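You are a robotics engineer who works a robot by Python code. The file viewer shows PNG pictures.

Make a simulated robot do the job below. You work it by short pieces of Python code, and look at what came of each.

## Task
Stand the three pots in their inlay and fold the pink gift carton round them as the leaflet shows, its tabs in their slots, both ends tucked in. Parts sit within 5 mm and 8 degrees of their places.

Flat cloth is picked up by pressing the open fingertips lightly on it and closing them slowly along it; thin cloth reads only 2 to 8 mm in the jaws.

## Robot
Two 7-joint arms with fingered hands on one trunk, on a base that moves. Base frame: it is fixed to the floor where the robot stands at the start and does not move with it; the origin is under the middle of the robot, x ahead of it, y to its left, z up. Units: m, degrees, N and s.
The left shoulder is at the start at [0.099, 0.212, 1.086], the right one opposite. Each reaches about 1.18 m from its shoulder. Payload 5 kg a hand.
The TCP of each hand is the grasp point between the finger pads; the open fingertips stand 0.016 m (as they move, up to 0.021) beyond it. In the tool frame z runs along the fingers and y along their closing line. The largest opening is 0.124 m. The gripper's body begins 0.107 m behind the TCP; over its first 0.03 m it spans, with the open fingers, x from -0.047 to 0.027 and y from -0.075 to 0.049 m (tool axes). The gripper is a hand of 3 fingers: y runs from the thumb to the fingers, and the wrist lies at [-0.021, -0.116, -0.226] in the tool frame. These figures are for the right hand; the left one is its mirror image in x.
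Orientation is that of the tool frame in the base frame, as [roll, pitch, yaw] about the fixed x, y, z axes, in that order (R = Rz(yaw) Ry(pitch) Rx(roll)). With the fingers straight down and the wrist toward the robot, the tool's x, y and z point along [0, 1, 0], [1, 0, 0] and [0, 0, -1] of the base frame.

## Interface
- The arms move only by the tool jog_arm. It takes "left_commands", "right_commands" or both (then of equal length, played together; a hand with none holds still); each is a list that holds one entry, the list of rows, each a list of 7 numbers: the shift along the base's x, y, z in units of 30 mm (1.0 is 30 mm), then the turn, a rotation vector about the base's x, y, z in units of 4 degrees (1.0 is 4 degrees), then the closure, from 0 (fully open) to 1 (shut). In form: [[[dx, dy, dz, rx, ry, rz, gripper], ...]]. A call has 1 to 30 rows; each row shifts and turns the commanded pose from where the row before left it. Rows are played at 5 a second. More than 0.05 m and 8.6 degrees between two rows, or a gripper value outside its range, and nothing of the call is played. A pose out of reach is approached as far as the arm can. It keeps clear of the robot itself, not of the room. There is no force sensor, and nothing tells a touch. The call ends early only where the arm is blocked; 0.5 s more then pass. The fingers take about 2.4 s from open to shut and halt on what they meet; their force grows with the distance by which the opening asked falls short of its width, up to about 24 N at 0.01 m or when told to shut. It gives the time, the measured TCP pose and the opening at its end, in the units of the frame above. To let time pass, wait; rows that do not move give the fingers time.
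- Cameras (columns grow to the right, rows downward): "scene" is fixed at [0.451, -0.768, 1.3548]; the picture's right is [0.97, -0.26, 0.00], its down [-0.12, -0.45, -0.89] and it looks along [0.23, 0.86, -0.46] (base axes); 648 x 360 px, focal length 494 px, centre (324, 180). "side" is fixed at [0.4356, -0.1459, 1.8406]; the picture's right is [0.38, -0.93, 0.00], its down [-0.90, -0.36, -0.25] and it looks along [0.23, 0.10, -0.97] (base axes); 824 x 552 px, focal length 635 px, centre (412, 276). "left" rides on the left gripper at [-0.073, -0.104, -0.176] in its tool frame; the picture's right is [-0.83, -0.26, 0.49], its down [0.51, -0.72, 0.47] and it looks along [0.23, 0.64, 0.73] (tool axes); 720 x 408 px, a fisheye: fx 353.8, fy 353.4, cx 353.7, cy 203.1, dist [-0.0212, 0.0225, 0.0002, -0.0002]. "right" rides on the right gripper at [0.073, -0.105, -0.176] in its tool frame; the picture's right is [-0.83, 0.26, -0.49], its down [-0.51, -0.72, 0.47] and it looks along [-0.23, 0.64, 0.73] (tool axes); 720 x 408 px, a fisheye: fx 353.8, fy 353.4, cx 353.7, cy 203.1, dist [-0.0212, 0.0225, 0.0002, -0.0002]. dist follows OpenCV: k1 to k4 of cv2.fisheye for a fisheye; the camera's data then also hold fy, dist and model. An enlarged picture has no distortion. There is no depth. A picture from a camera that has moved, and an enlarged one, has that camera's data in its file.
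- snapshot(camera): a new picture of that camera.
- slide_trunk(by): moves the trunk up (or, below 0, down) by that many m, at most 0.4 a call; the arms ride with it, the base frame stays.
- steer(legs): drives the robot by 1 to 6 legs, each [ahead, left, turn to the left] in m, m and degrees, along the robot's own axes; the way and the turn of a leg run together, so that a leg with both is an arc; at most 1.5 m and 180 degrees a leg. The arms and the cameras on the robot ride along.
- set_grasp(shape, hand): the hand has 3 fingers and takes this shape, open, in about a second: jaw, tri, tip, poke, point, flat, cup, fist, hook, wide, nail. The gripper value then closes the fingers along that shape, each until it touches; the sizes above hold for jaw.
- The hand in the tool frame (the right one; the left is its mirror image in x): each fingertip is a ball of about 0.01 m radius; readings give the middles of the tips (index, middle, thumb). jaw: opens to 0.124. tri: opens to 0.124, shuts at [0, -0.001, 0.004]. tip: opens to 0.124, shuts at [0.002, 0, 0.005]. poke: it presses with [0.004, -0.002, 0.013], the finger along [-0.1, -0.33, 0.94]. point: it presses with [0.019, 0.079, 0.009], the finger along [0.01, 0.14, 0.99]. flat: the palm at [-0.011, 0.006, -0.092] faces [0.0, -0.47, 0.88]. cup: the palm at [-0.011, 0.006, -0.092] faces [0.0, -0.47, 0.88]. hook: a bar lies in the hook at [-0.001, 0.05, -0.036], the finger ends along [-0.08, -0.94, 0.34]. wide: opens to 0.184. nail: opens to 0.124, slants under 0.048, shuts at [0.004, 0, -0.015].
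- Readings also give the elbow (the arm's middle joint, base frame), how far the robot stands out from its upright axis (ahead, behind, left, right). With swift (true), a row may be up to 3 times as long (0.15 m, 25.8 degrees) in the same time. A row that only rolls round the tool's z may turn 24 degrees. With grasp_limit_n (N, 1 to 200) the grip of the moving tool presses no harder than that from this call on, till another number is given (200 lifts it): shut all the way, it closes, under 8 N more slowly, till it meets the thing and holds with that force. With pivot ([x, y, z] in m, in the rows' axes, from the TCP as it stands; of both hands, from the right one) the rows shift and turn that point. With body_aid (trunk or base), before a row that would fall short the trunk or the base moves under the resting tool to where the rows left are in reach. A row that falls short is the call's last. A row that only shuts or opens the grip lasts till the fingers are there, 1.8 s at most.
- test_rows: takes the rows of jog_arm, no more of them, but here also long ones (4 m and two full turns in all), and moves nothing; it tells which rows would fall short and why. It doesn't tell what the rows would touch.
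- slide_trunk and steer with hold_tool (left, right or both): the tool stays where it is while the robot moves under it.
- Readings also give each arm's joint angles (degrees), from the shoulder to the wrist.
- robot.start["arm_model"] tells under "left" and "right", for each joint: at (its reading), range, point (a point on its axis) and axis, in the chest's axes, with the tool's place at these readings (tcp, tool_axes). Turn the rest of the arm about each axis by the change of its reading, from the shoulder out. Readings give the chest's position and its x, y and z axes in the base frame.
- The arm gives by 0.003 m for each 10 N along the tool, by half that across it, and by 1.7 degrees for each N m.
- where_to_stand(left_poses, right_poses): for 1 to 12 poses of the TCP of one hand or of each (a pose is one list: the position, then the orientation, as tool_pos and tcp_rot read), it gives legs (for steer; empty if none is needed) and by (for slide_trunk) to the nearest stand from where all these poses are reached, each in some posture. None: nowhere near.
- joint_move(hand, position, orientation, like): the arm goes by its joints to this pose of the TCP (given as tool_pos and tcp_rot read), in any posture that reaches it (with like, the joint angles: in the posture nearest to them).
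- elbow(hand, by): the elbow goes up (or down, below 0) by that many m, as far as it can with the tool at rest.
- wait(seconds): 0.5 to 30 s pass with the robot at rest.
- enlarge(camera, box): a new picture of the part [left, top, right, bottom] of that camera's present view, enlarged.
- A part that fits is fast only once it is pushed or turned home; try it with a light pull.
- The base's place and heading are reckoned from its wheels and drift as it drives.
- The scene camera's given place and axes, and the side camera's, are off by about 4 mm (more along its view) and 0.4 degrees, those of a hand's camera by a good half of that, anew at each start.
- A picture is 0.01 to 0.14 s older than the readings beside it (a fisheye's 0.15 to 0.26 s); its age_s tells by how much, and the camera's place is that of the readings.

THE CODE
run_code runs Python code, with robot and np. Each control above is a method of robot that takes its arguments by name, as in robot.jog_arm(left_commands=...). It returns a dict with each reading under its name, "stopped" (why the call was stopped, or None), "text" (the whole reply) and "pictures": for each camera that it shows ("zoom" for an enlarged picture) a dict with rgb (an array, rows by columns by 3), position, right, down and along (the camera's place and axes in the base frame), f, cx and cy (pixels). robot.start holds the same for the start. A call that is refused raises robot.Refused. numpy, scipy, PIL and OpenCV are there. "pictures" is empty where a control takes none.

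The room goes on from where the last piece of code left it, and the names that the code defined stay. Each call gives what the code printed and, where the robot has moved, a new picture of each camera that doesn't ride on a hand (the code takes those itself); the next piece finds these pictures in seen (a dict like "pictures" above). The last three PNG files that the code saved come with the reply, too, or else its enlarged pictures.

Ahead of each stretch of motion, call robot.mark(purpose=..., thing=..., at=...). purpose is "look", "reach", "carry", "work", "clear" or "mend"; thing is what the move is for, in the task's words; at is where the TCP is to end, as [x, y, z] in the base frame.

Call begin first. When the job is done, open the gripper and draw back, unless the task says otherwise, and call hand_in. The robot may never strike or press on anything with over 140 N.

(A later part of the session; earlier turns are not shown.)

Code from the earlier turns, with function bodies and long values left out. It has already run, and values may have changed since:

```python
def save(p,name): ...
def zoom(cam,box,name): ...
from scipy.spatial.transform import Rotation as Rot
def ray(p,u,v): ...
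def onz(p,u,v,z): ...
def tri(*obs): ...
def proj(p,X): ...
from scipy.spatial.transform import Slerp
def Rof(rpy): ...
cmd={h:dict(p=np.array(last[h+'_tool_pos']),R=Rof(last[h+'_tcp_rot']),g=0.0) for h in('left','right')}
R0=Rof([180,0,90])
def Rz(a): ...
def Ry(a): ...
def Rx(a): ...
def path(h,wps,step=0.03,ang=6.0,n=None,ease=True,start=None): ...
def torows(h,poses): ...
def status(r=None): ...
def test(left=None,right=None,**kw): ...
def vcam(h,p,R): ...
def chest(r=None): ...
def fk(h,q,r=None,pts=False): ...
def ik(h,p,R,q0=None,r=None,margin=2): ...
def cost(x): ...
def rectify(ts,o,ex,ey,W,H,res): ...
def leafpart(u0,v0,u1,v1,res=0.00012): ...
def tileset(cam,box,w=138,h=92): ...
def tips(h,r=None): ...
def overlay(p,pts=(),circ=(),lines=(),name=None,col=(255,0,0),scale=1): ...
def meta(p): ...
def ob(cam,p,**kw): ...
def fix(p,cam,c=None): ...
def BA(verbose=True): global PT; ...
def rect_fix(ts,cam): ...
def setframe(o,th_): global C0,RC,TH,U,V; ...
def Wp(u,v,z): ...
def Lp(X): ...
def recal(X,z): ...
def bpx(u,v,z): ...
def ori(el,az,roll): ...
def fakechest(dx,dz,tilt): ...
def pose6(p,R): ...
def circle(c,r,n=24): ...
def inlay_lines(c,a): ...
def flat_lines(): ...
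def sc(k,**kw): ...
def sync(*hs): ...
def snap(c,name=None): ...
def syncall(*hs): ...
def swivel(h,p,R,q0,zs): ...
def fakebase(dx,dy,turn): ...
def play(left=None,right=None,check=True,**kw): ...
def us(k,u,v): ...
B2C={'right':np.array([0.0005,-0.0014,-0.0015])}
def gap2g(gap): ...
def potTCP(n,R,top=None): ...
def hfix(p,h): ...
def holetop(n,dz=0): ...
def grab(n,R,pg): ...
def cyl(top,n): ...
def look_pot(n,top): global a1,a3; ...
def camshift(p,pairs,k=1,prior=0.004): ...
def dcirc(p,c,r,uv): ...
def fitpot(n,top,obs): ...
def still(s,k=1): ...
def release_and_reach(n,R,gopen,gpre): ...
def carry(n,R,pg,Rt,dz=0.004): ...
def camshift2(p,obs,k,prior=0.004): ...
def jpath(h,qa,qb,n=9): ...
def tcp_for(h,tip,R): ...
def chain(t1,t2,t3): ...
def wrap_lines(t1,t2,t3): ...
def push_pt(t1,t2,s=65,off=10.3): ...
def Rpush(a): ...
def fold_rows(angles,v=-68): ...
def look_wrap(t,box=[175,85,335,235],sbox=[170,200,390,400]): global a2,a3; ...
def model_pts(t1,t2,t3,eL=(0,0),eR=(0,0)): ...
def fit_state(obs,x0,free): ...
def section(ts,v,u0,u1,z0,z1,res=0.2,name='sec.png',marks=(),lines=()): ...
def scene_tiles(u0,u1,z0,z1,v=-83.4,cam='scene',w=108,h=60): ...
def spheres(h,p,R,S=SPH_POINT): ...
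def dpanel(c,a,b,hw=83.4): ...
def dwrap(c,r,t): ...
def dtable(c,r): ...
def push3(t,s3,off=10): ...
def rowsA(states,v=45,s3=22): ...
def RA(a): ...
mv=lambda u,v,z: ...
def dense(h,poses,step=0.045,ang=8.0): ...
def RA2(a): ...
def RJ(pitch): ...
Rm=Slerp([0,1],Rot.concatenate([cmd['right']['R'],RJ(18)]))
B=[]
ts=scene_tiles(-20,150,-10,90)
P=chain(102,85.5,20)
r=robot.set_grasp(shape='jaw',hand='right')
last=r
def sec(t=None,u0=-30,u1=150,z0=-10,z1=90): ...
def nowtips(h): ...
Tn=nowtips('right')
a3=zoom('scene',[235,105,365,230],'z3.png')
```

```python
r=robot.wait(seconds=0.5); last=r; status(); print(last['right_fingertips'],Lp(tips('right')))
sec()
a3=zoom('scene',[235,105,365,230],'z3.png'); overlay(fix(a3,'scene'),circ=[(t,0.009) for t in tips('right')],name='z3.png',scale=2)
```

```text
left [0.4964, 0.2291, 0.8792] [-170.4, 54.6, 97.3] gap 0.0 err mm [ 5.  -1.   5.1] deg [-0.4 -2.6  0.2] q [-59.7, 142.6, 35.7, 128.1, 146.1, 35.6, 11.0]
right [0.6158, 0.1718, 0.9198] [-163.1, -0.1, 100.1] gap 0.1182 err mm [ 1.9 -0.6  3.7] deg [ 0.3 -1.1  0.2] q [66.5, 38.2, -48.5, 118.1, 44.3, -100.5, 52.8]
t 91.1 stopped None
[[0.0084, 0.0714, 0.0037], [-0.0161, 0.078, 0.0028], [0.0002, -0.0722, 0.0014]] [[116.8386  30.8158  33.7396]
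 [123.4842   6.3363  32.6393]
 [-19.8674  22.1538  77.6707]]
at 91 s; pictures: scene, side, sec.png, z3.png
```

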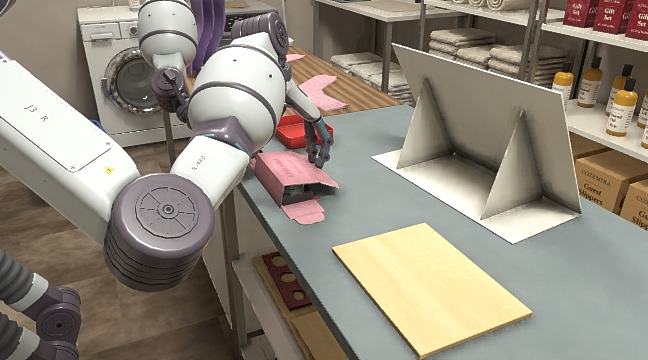

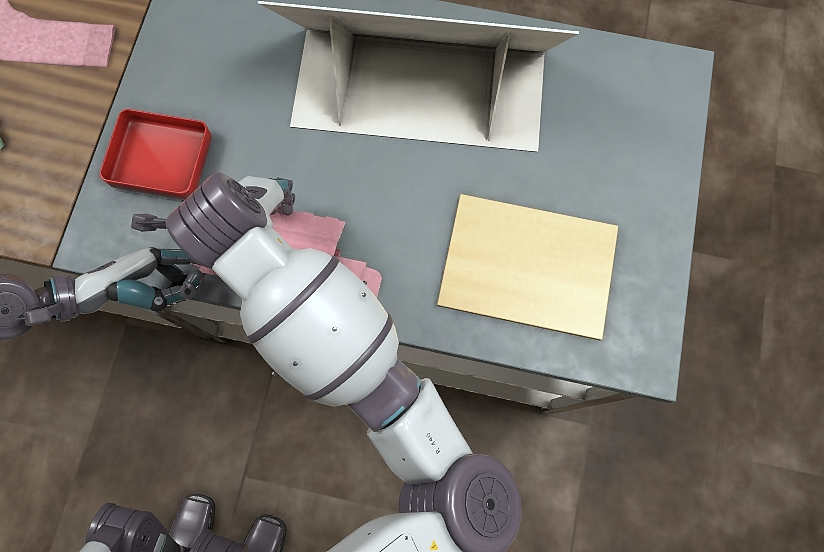

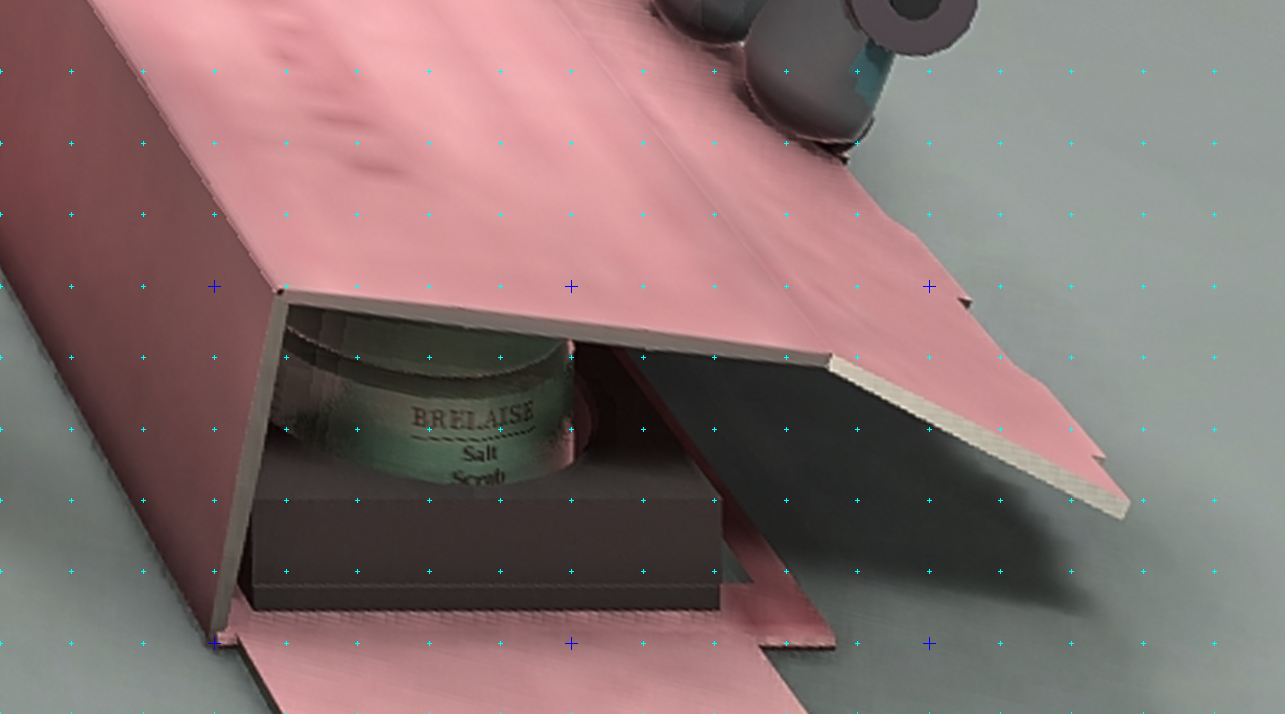

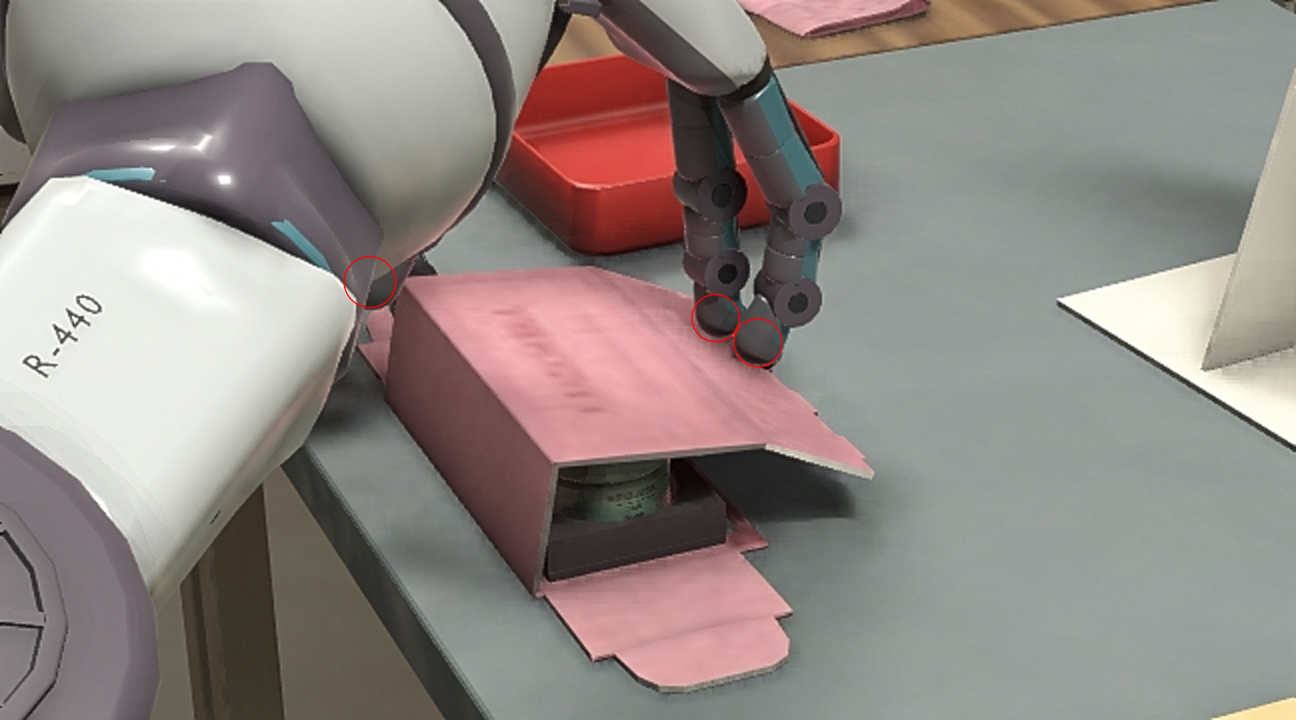

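```python
def jaw_pose(F,T,v,h='right'):
    F=np.array(F,float);T=np.array(T,float); span=min(143.4,np.linalg.norm(F-T)); g=(143.4-span)/117
    pitch=np.degrees(np.arctan2(T[1]-F[1],F[0]-T[0]))-np.degrees(1.8/span); R=RJ(pitch)
    return (Wp(F[0],v,F[1])-R.apply([0,(span/2-0.7)/1000,0.0047])+B2C[h],R,g)
print(Lp(cmd['right']['p']-B2C['right']+cmd['right']['R'].apply([0,0.071,0.0047])))
J=[((116.5,25),(-21,67)),((117.5,19),(-22,57)),((117,15.5),(-22,49)),((113,15.5),(-17,45)),((109,17.5),(-13,42))]
s=[jaw_pose(F,T,24) for F,T in J]; print([round(x[2],2) for x in s])
play(right=still(s),grasp_limit_n=12)
print(last['right_fingertips'],Lp(tips('right')))
def look3():
    global a3
    sec(u0=-30,u1=130); a3=zoom('scene',[235,115,355,230],'z3.png'); overlay(fix(a3,'scene'),circ=[(t,0.009) for t in tips('right')],name='z3.png',scale=2)
look3()
```

```text
[115.0511  23.9     29.4142]
[0.0, 0.0, np.float64(0.0), np.float64(0.09), np.float64(0.16)]
left [0.4948, 0.2299, 0.8797] [-170.4, 54.6, 97.2] gap 0.119 err mm [ 3.4 -0.2  5.6] deg [-0.4 -2.6  0.1] q [-59.7, 142.6, 35.7, 128.1, 146.0, 35.5, 11.0]
right [0.6174, 0.1731, 0.8981] [-170.0, 0.2, 99.9] gap 0.1136 err mm [3.2 0.6 4.5] deg [-0.1 -0.6 -0. ] q [63.1, 40.0, -49.9, 121.2, 36.2, -94.9, 54.3]
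t 92.8 stopped None
[[0.009, 0.0679, 0.0054], [-0.0153, 0.0679, 0.0049], [0.0004, -0.0616, 0.005]] [[117.3588  32.0842  19.1813]
 [117.4293   7.786   19.7585]
 [-10.11    23.6498  42.0925]]
at 94 s; pictures: scene, side, sec.png, z3.png
```

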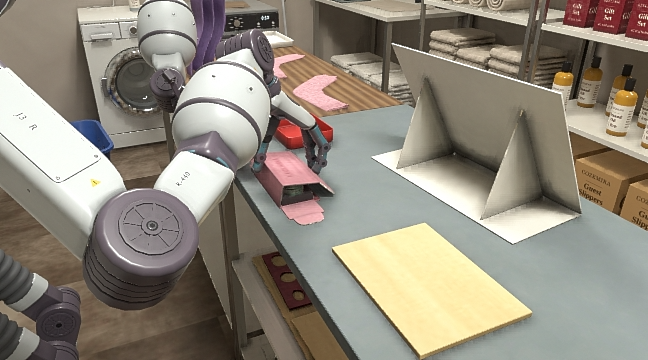

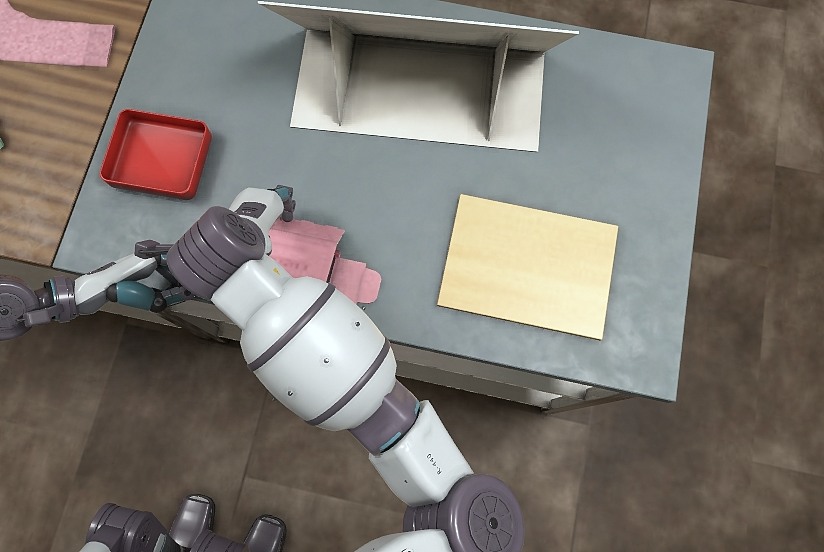

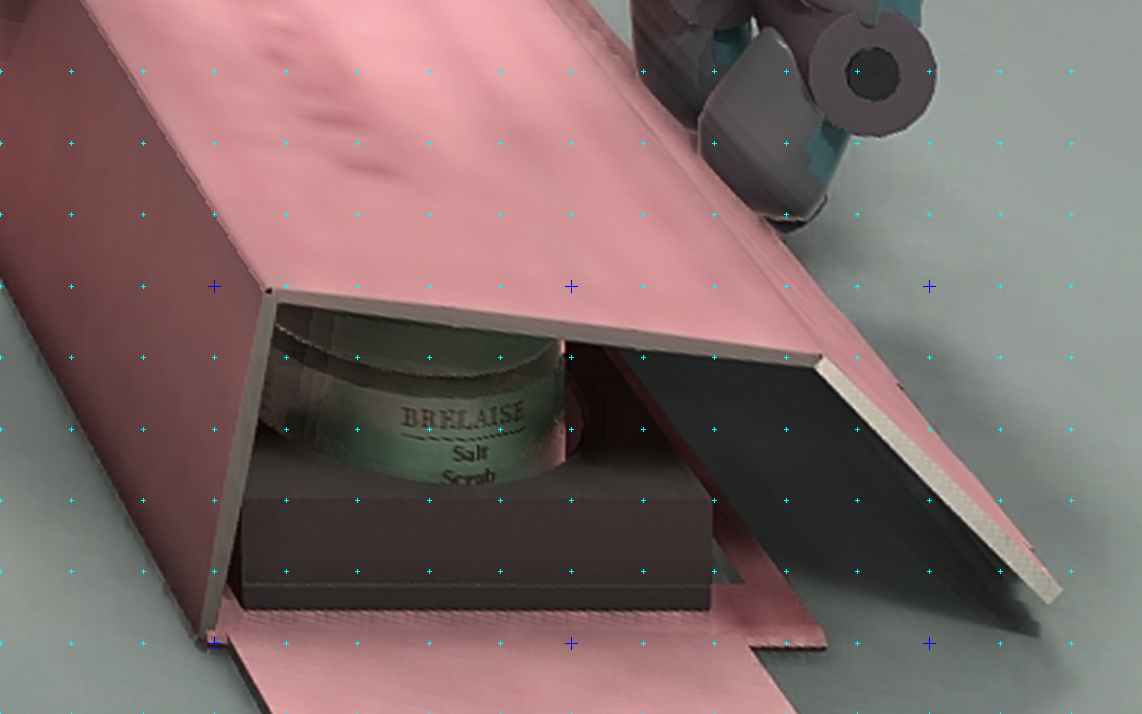

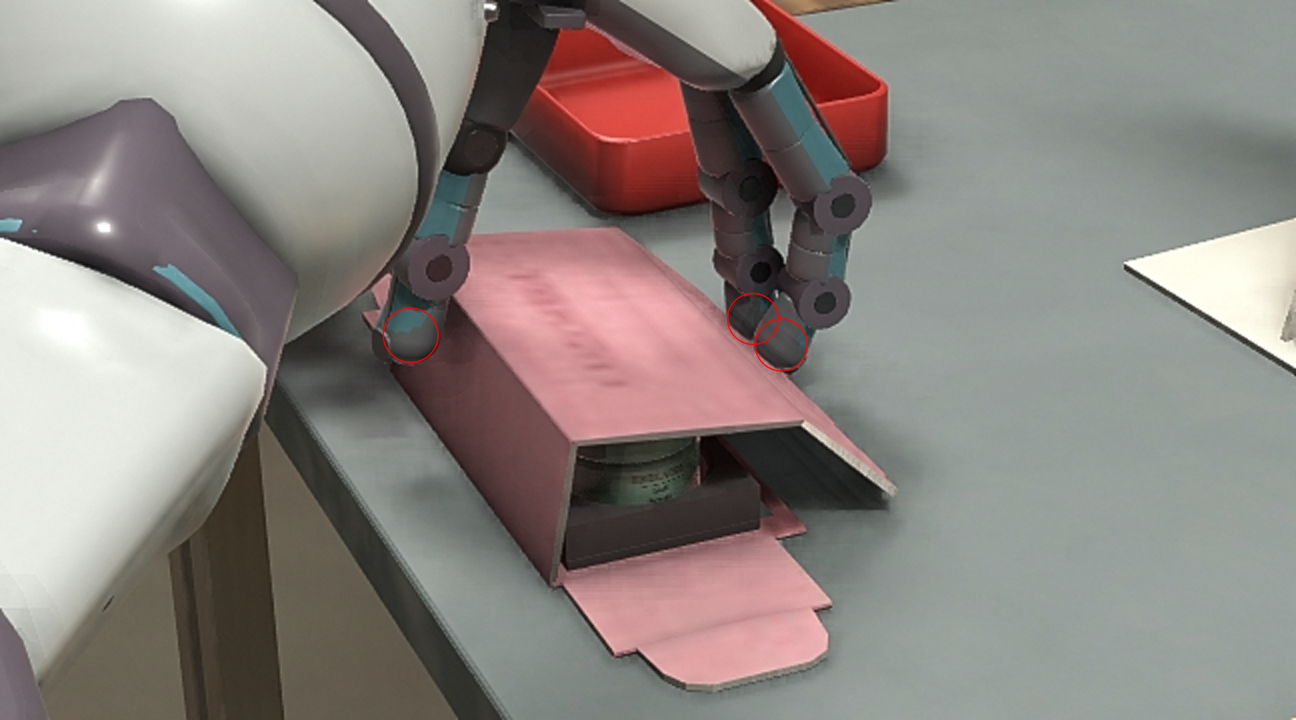

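```python
print(Lp(nowtips('right')))
look3()
```

```text
[[114.5473  32.3306  15.2212]
 [114.1724   7.0154  15.2212]
 [-13.9273  23.3698  38.2212]]
at 98 s; pictures: scene, side, sec.png, z3.png
```

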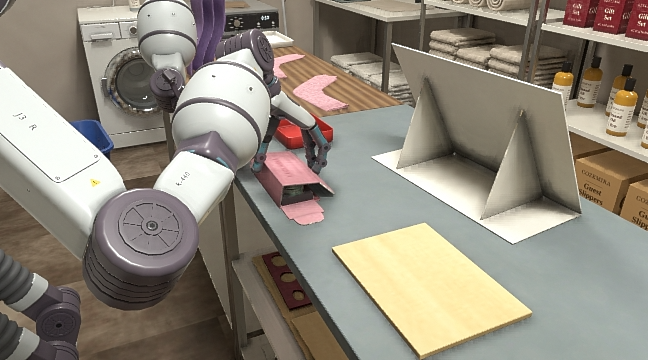

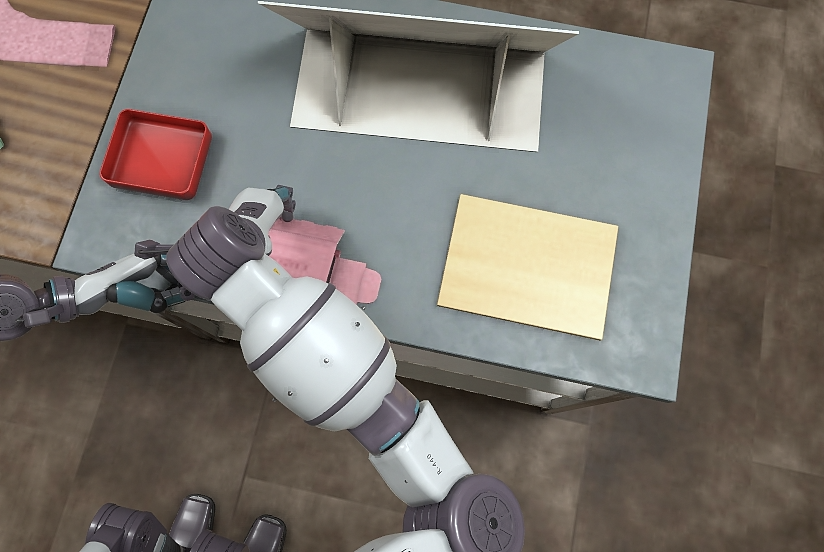

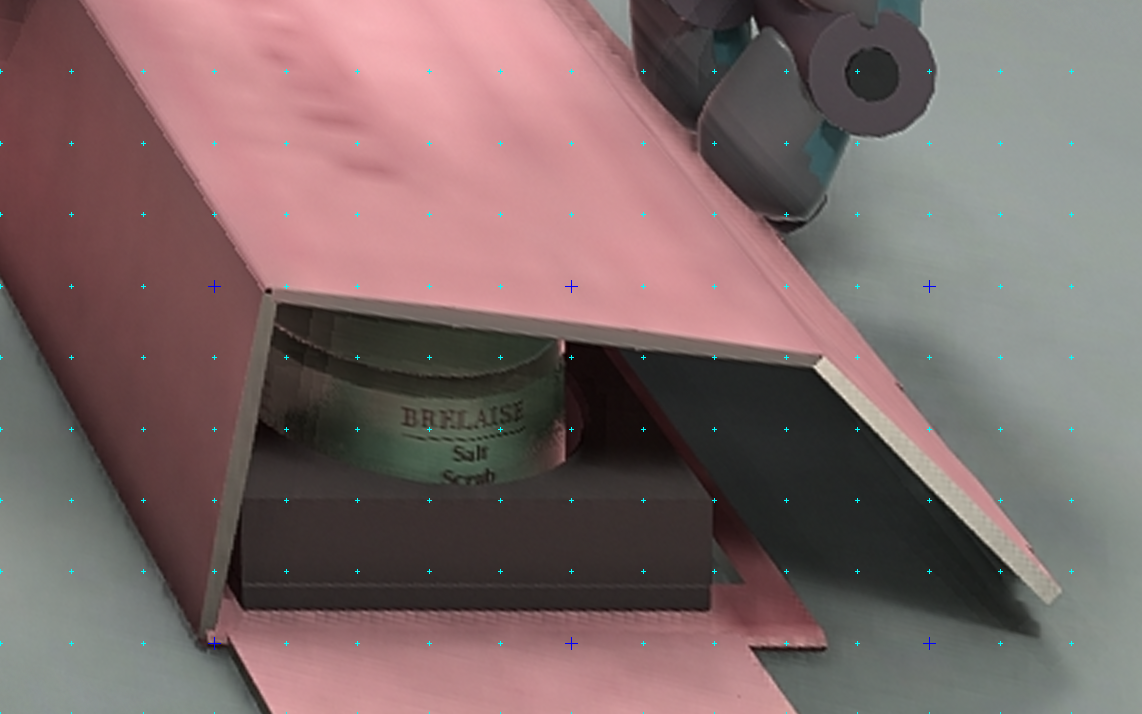

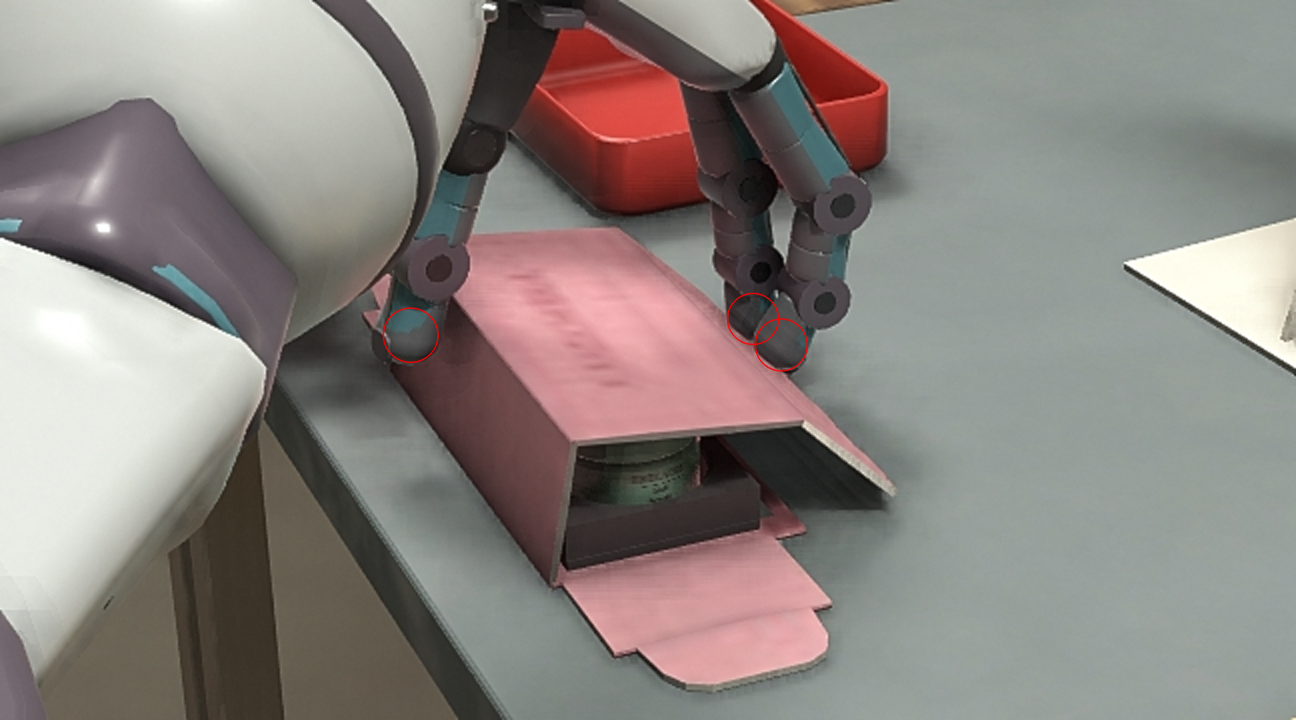

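```python
J=[((107,18),(-8,42)),((104,19.5),(-5.5,42)),((100,22),(-6,42)),((96,24.5),(-7,42)),((92,27),(-8,42))]
s=[jaw_pose(F,T,24) for F,T in J]; print([round(x[2],2) for x in s])
play(right=still(s,2))
print(last['right_fingertips'],Lp(tips('right')))
look3()
```

```text
[np.float64(0.22), np.float64(0.27), np.float64(0.3), np.float64(0.33), np.float64(0.36)]
left [0.4932, 0.2299, 0.8789] [-170.3, 54.6, 97.2] gap 0.0 err mm [ 1.8 -0.2  4.8] deg [-0.4 -2.6  0. ] q [-59.7, 142.5, 35.7, 128.2, 145.9, 35.5, 10.9]
right [0.6077, 0.1698, 0.8999] [-173.0, -0.1, 100.1] gap 0.1073 err mm [-0.4 -1.7  1.4] deg [ 0.2 -0.5  0.2] q [62.2, 41.5, -50.4, 124.2, 33.9, -93.4, 55.8]
t 101.7 stopped None
[[0.0079, 0.0632, 0.0042], [-0.016, 0.0637, 0.005], [0.0002, -0.0574, 0.0047]] [[103.4926  29.708   26.2642]
 [103.9587   5.8107  25.3675]
 [-16.2472  21.6457  40.4519]]
at 102 s; pictures: scene, side, sec.png, z3.png
```

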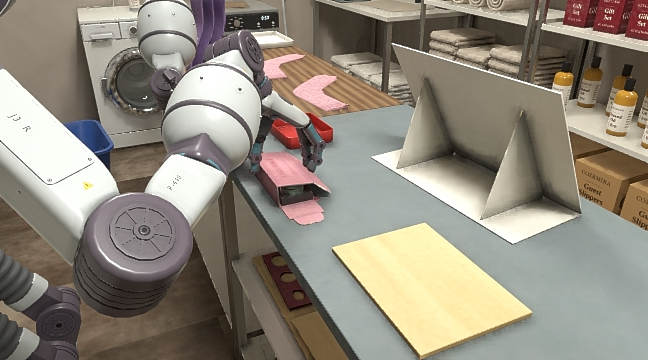

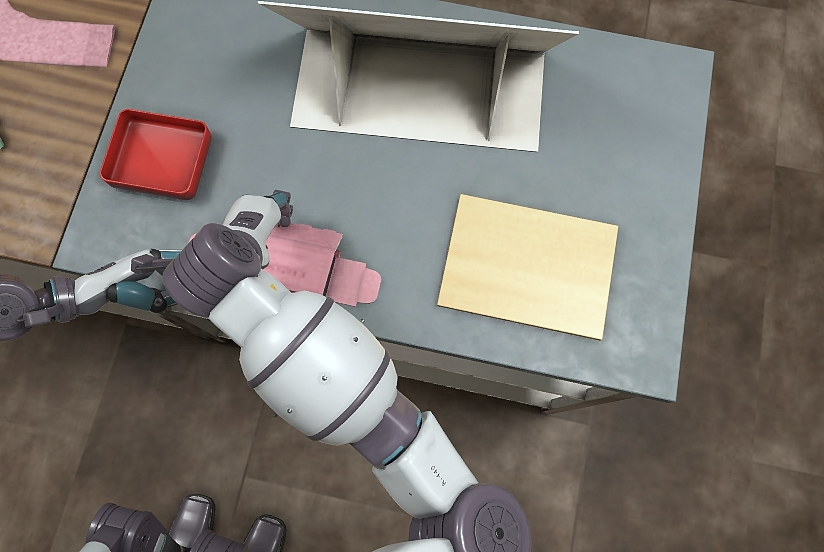

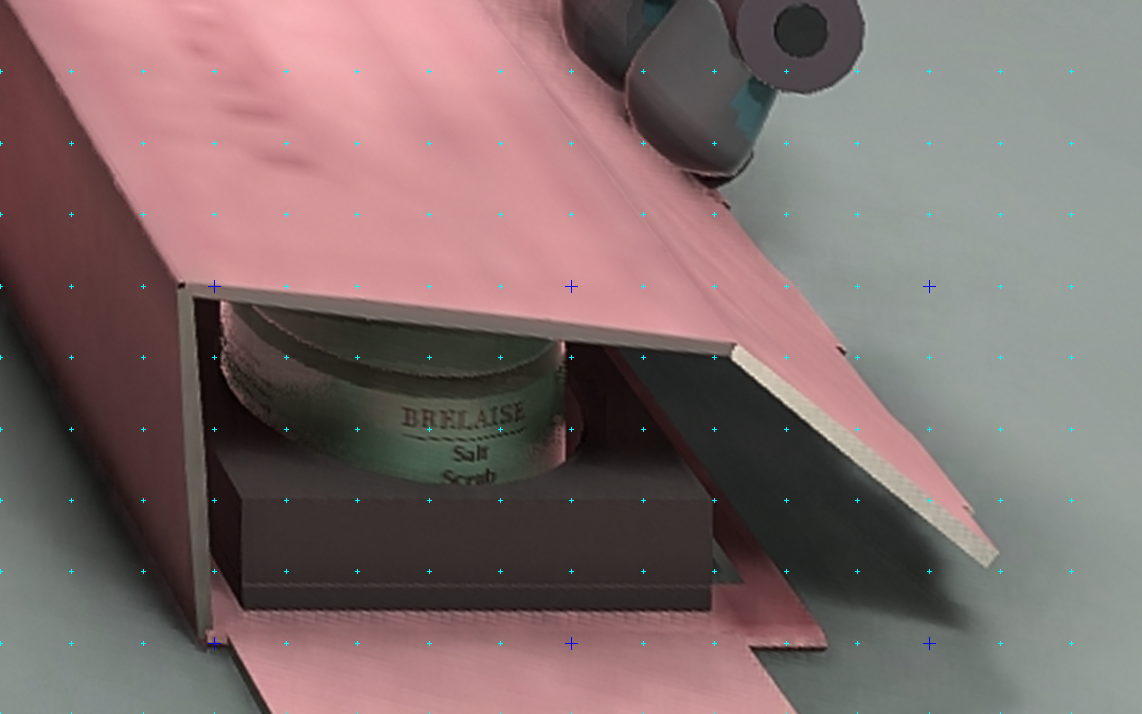

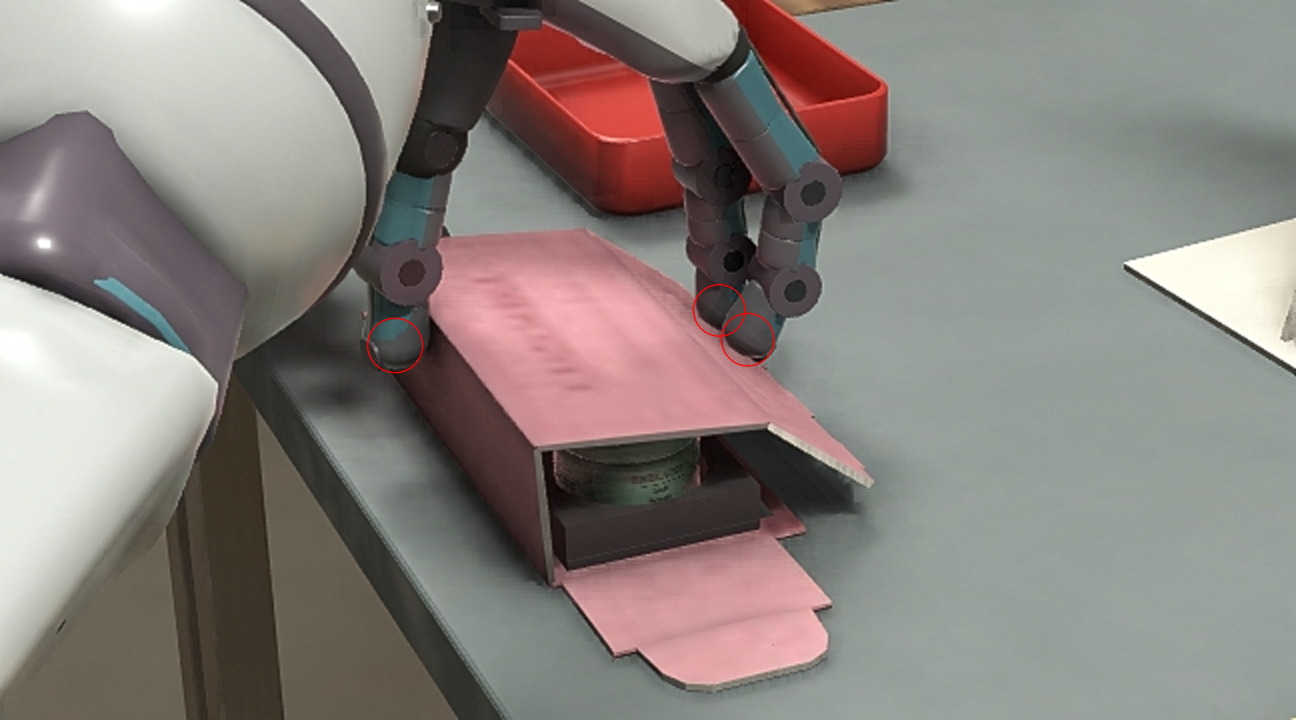

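```python
r=robot.wait(seconds=1.0); last=r; status(); print(last['right_fingertips'],Lp(tips('right')))
look3()
```

```text
left [0.4936, 0.2299, 0.879] [-170.3, 54.6, 97.2] gap 0.119 err mm [ 2.2 -0.2  4.9] deg [-0.4 -2.6  0. ] q [-59.7, 142.5, 35.7, 128.2, 145.9, 35.5, 10.9]
right [0.6078, 0.1698, 0.9] [-173.0, -0.2, 100.1] gap 0.1042 err mm [-0.3 -1.7  1.5] deg [ 0.3 -0.5  0.2] q [62.1, 41.5, -50.4, 124.2, 33.8, -93.4, 55.8]
t 102.7 stopped None
[[0.0079, 0.0632, 0.0042], [-0.016, 0.0637, 0.005], [0.0003, -0.058, 0.0038]] [[103.591   29.7114  26.3781]
 [104.0572   5.8158  25.4397]
 [-16.6348  21.7196  41.519 ]]
at 103 s; pictures: scene, side, sec.png, z3.png
```

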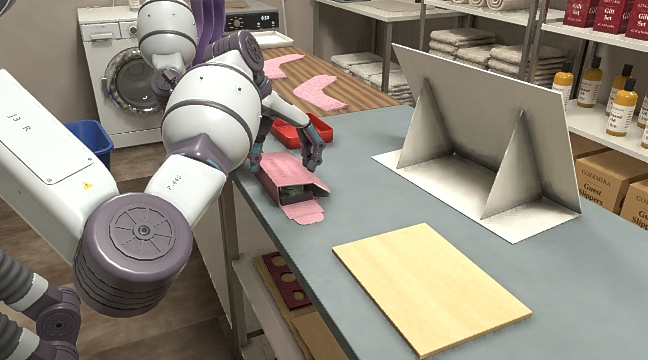

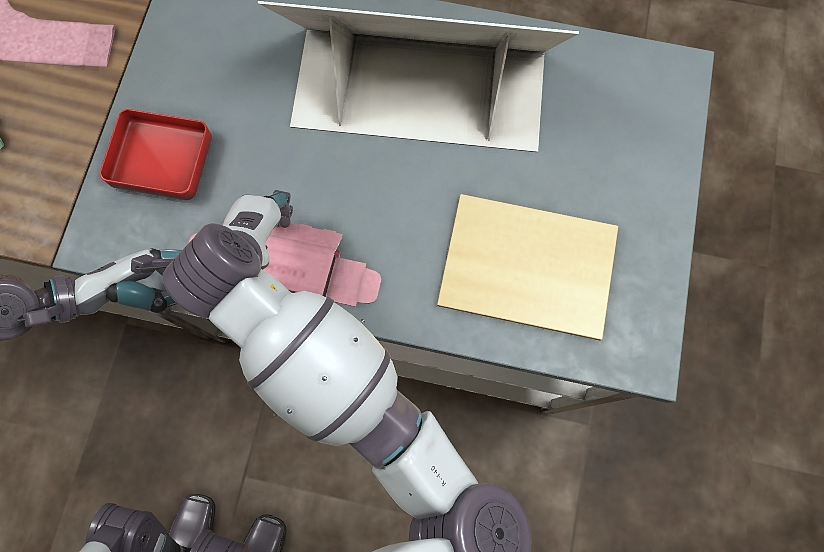

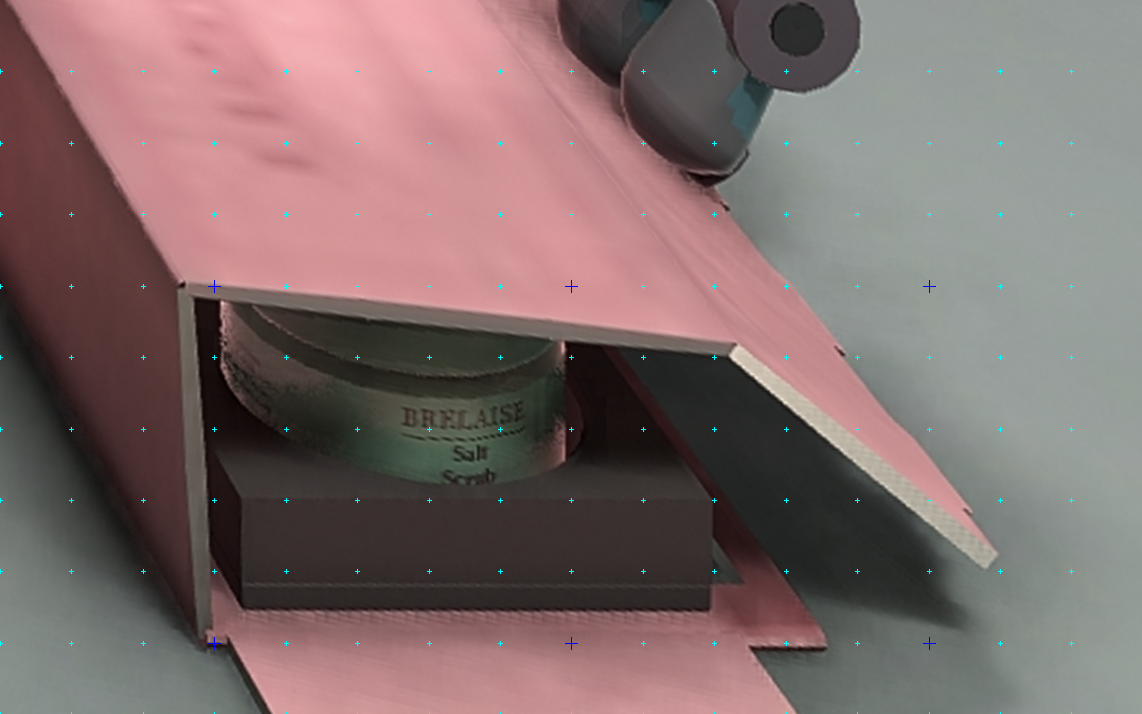

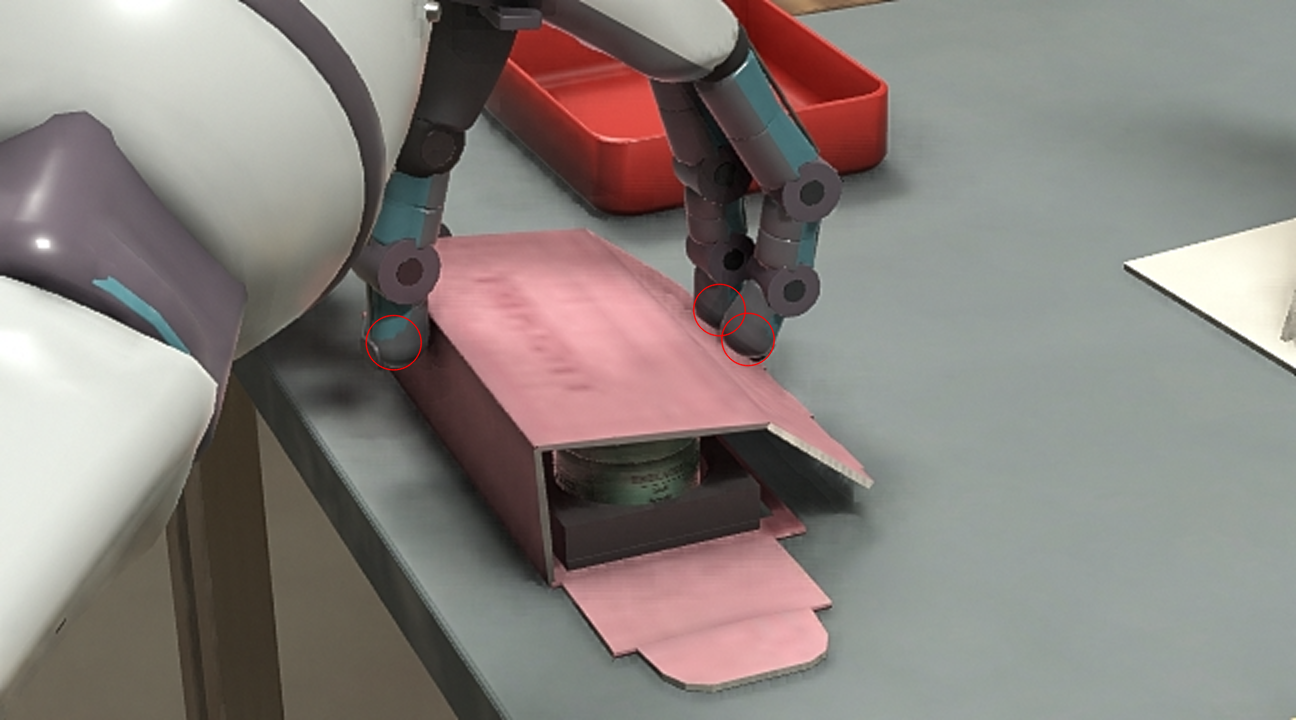

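```python
def jrows(J,v=24):
    s=[jaw_pose(F,T,v) for F,T in J]; out=[]; g0=cmd['right']['g']
    for p,R,g in s:
        if abs(g-g0)<0.028: g=g0
        out.append((p,R,g)); g0=g
    print([round(float(x[2]),3) for x in out]); return out
play(right=jrows([((103,23),(-10,42)),((105,18),(-9,42)),((105.5,13.5),(-8,42))]),quiet=True)
print(last['right_fingertips'],Lp(tips('right')))
play(right=still(jrows([((101.5,15.5),(-7,42)),((97,19),(-7,42))]),3),grasp_limit_n=200)
print(last['right_fingertips'],Lp(tips('right')))
look3()
```

```text
[0.246, 0.246, 0.246]
[[0.0075, 0.062, 0.006], [-0.0163, 0.0618, 0.0038], [-0.0006, -0.0599, 0.0043]] [[107.2753  32.3631  13.3476]
 [107.6195   8.564   15.5393]
 [-11.3927  23.9286  41.1842]]
[0.246, 0.315]
left [0.493, 0.23, 0.8791] [-170.3, 54.6, 97.2] gap 0.0003 err mm [ 1.6 -0.1  5. ] deg [-0.4 -2.6  0. ] q [-59.7, 142.5, 35.6, 128.2, 145.9, 35.5, 10.9]
right [0.612, 0.1729, 0.8966] [-168.9, -0.3, 100.2] gap 0.1022 err mm [0.7 0.9 2.2] deg [ 0.4 -0.3  0.3] q [63.2, 40.2, -50.0, 121.1, 37.7, -94.9, 54.1]
t 105.2 stopped None
[[0.0079, 0.0619, 0.0054], [-0.0163, 0.0618, 0.0038], [-0.0008, -0.0577, 0.0042]] [[105.7339  32.1857  17.6468]
 [106.0543   7.9789  19.1093]
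 [-11.3562  22.8246  41.8041]]
at 105 s; pictures: scene, side, sec.png, z3.png
```

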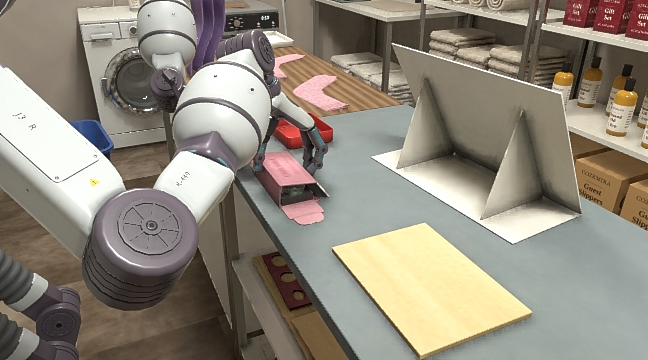

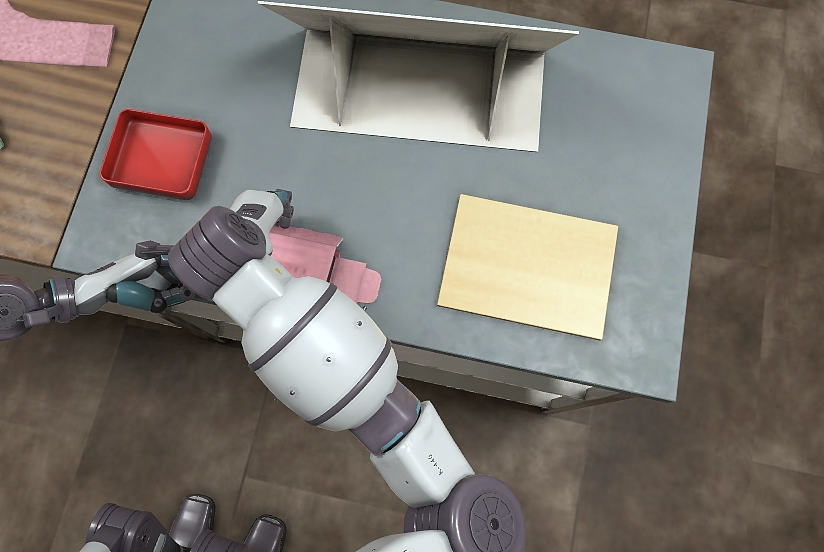

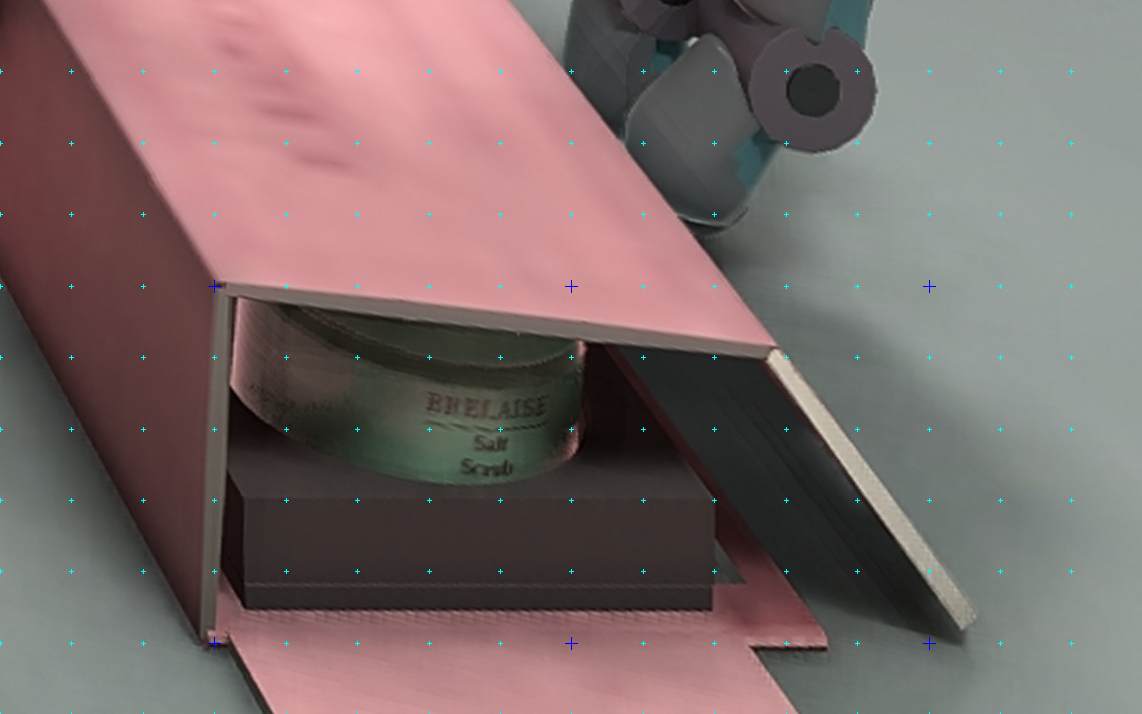

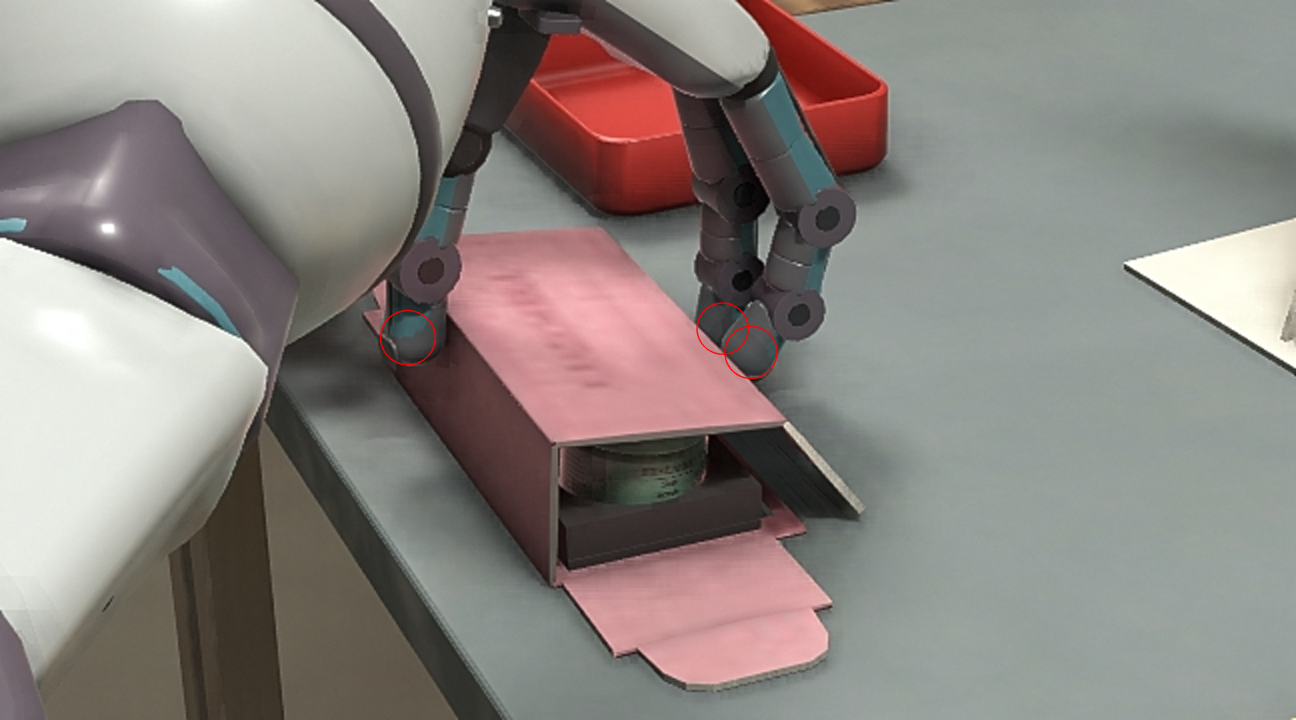

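```python
p,R=cmd['right']['p'],cmd['right']['R']
play(right=[(p,R,(143.4-125)/117)],quiet=True); print(last['t'],last['right_fingertips'],Lp(tips('right')))
pa,Ra,ga=jaw_pose((98,20),(-5,33),24)
play(right=[((p+pa)/2,Slerp([0,1],Rot.concatenate([R,Ra]))(0.5),ga),(pa,Ra,ga),(pa,Ra,ga),(pa,Ra,ga),(pa,Ra,ga)])
print(last['right_fingertips'],Lp(tips('right')))
look3()
```

```text
106.7 [[0.0082, 0.0666, 0.0042], [-0.0159, 0.0651, 0.0048], [-0.001, -0.0593, 0.0036]] [[111.048   32.717   18.232 ]
 [109.6137   8.6087  17.8423]
 [-12.4061  22.6528  42.596 ]]
left [0.4934, 0.2298, 0.879] [-170.1, 54.6, 97.3] gap 0.119 err mm [ 2.  -0.3  4.9] deg [-0.4 -2.5 -0. ] q [-59.7, 142.6, 35.7, 128.2, 146.0, 35.5, 11.0]
right [0.6107, 0.1729, 0.8925] [-174.1, -0.1, 99.7] gap 0.1002 err mm [-1.8  0.7  2. ] deg [ 0.1 -0.3 -0.2] q [61.2, 41.3, -50.7, 123.7, 31.8, -92.0, 55.8]
t 108.2 stopped None
[[0.0081, 0.0598, 0.0057], [-0.0158, 0.06, 0.0052], [-0.0008, -0.0562, 0.0043]] [[103.7187  32.023   18.9186]
 [103.8696   8.1214  19.3537]
 [-11.5591  23.5796  32.2196]]
at 108 s; pictures: scene, side, sec.png, z3.png
```

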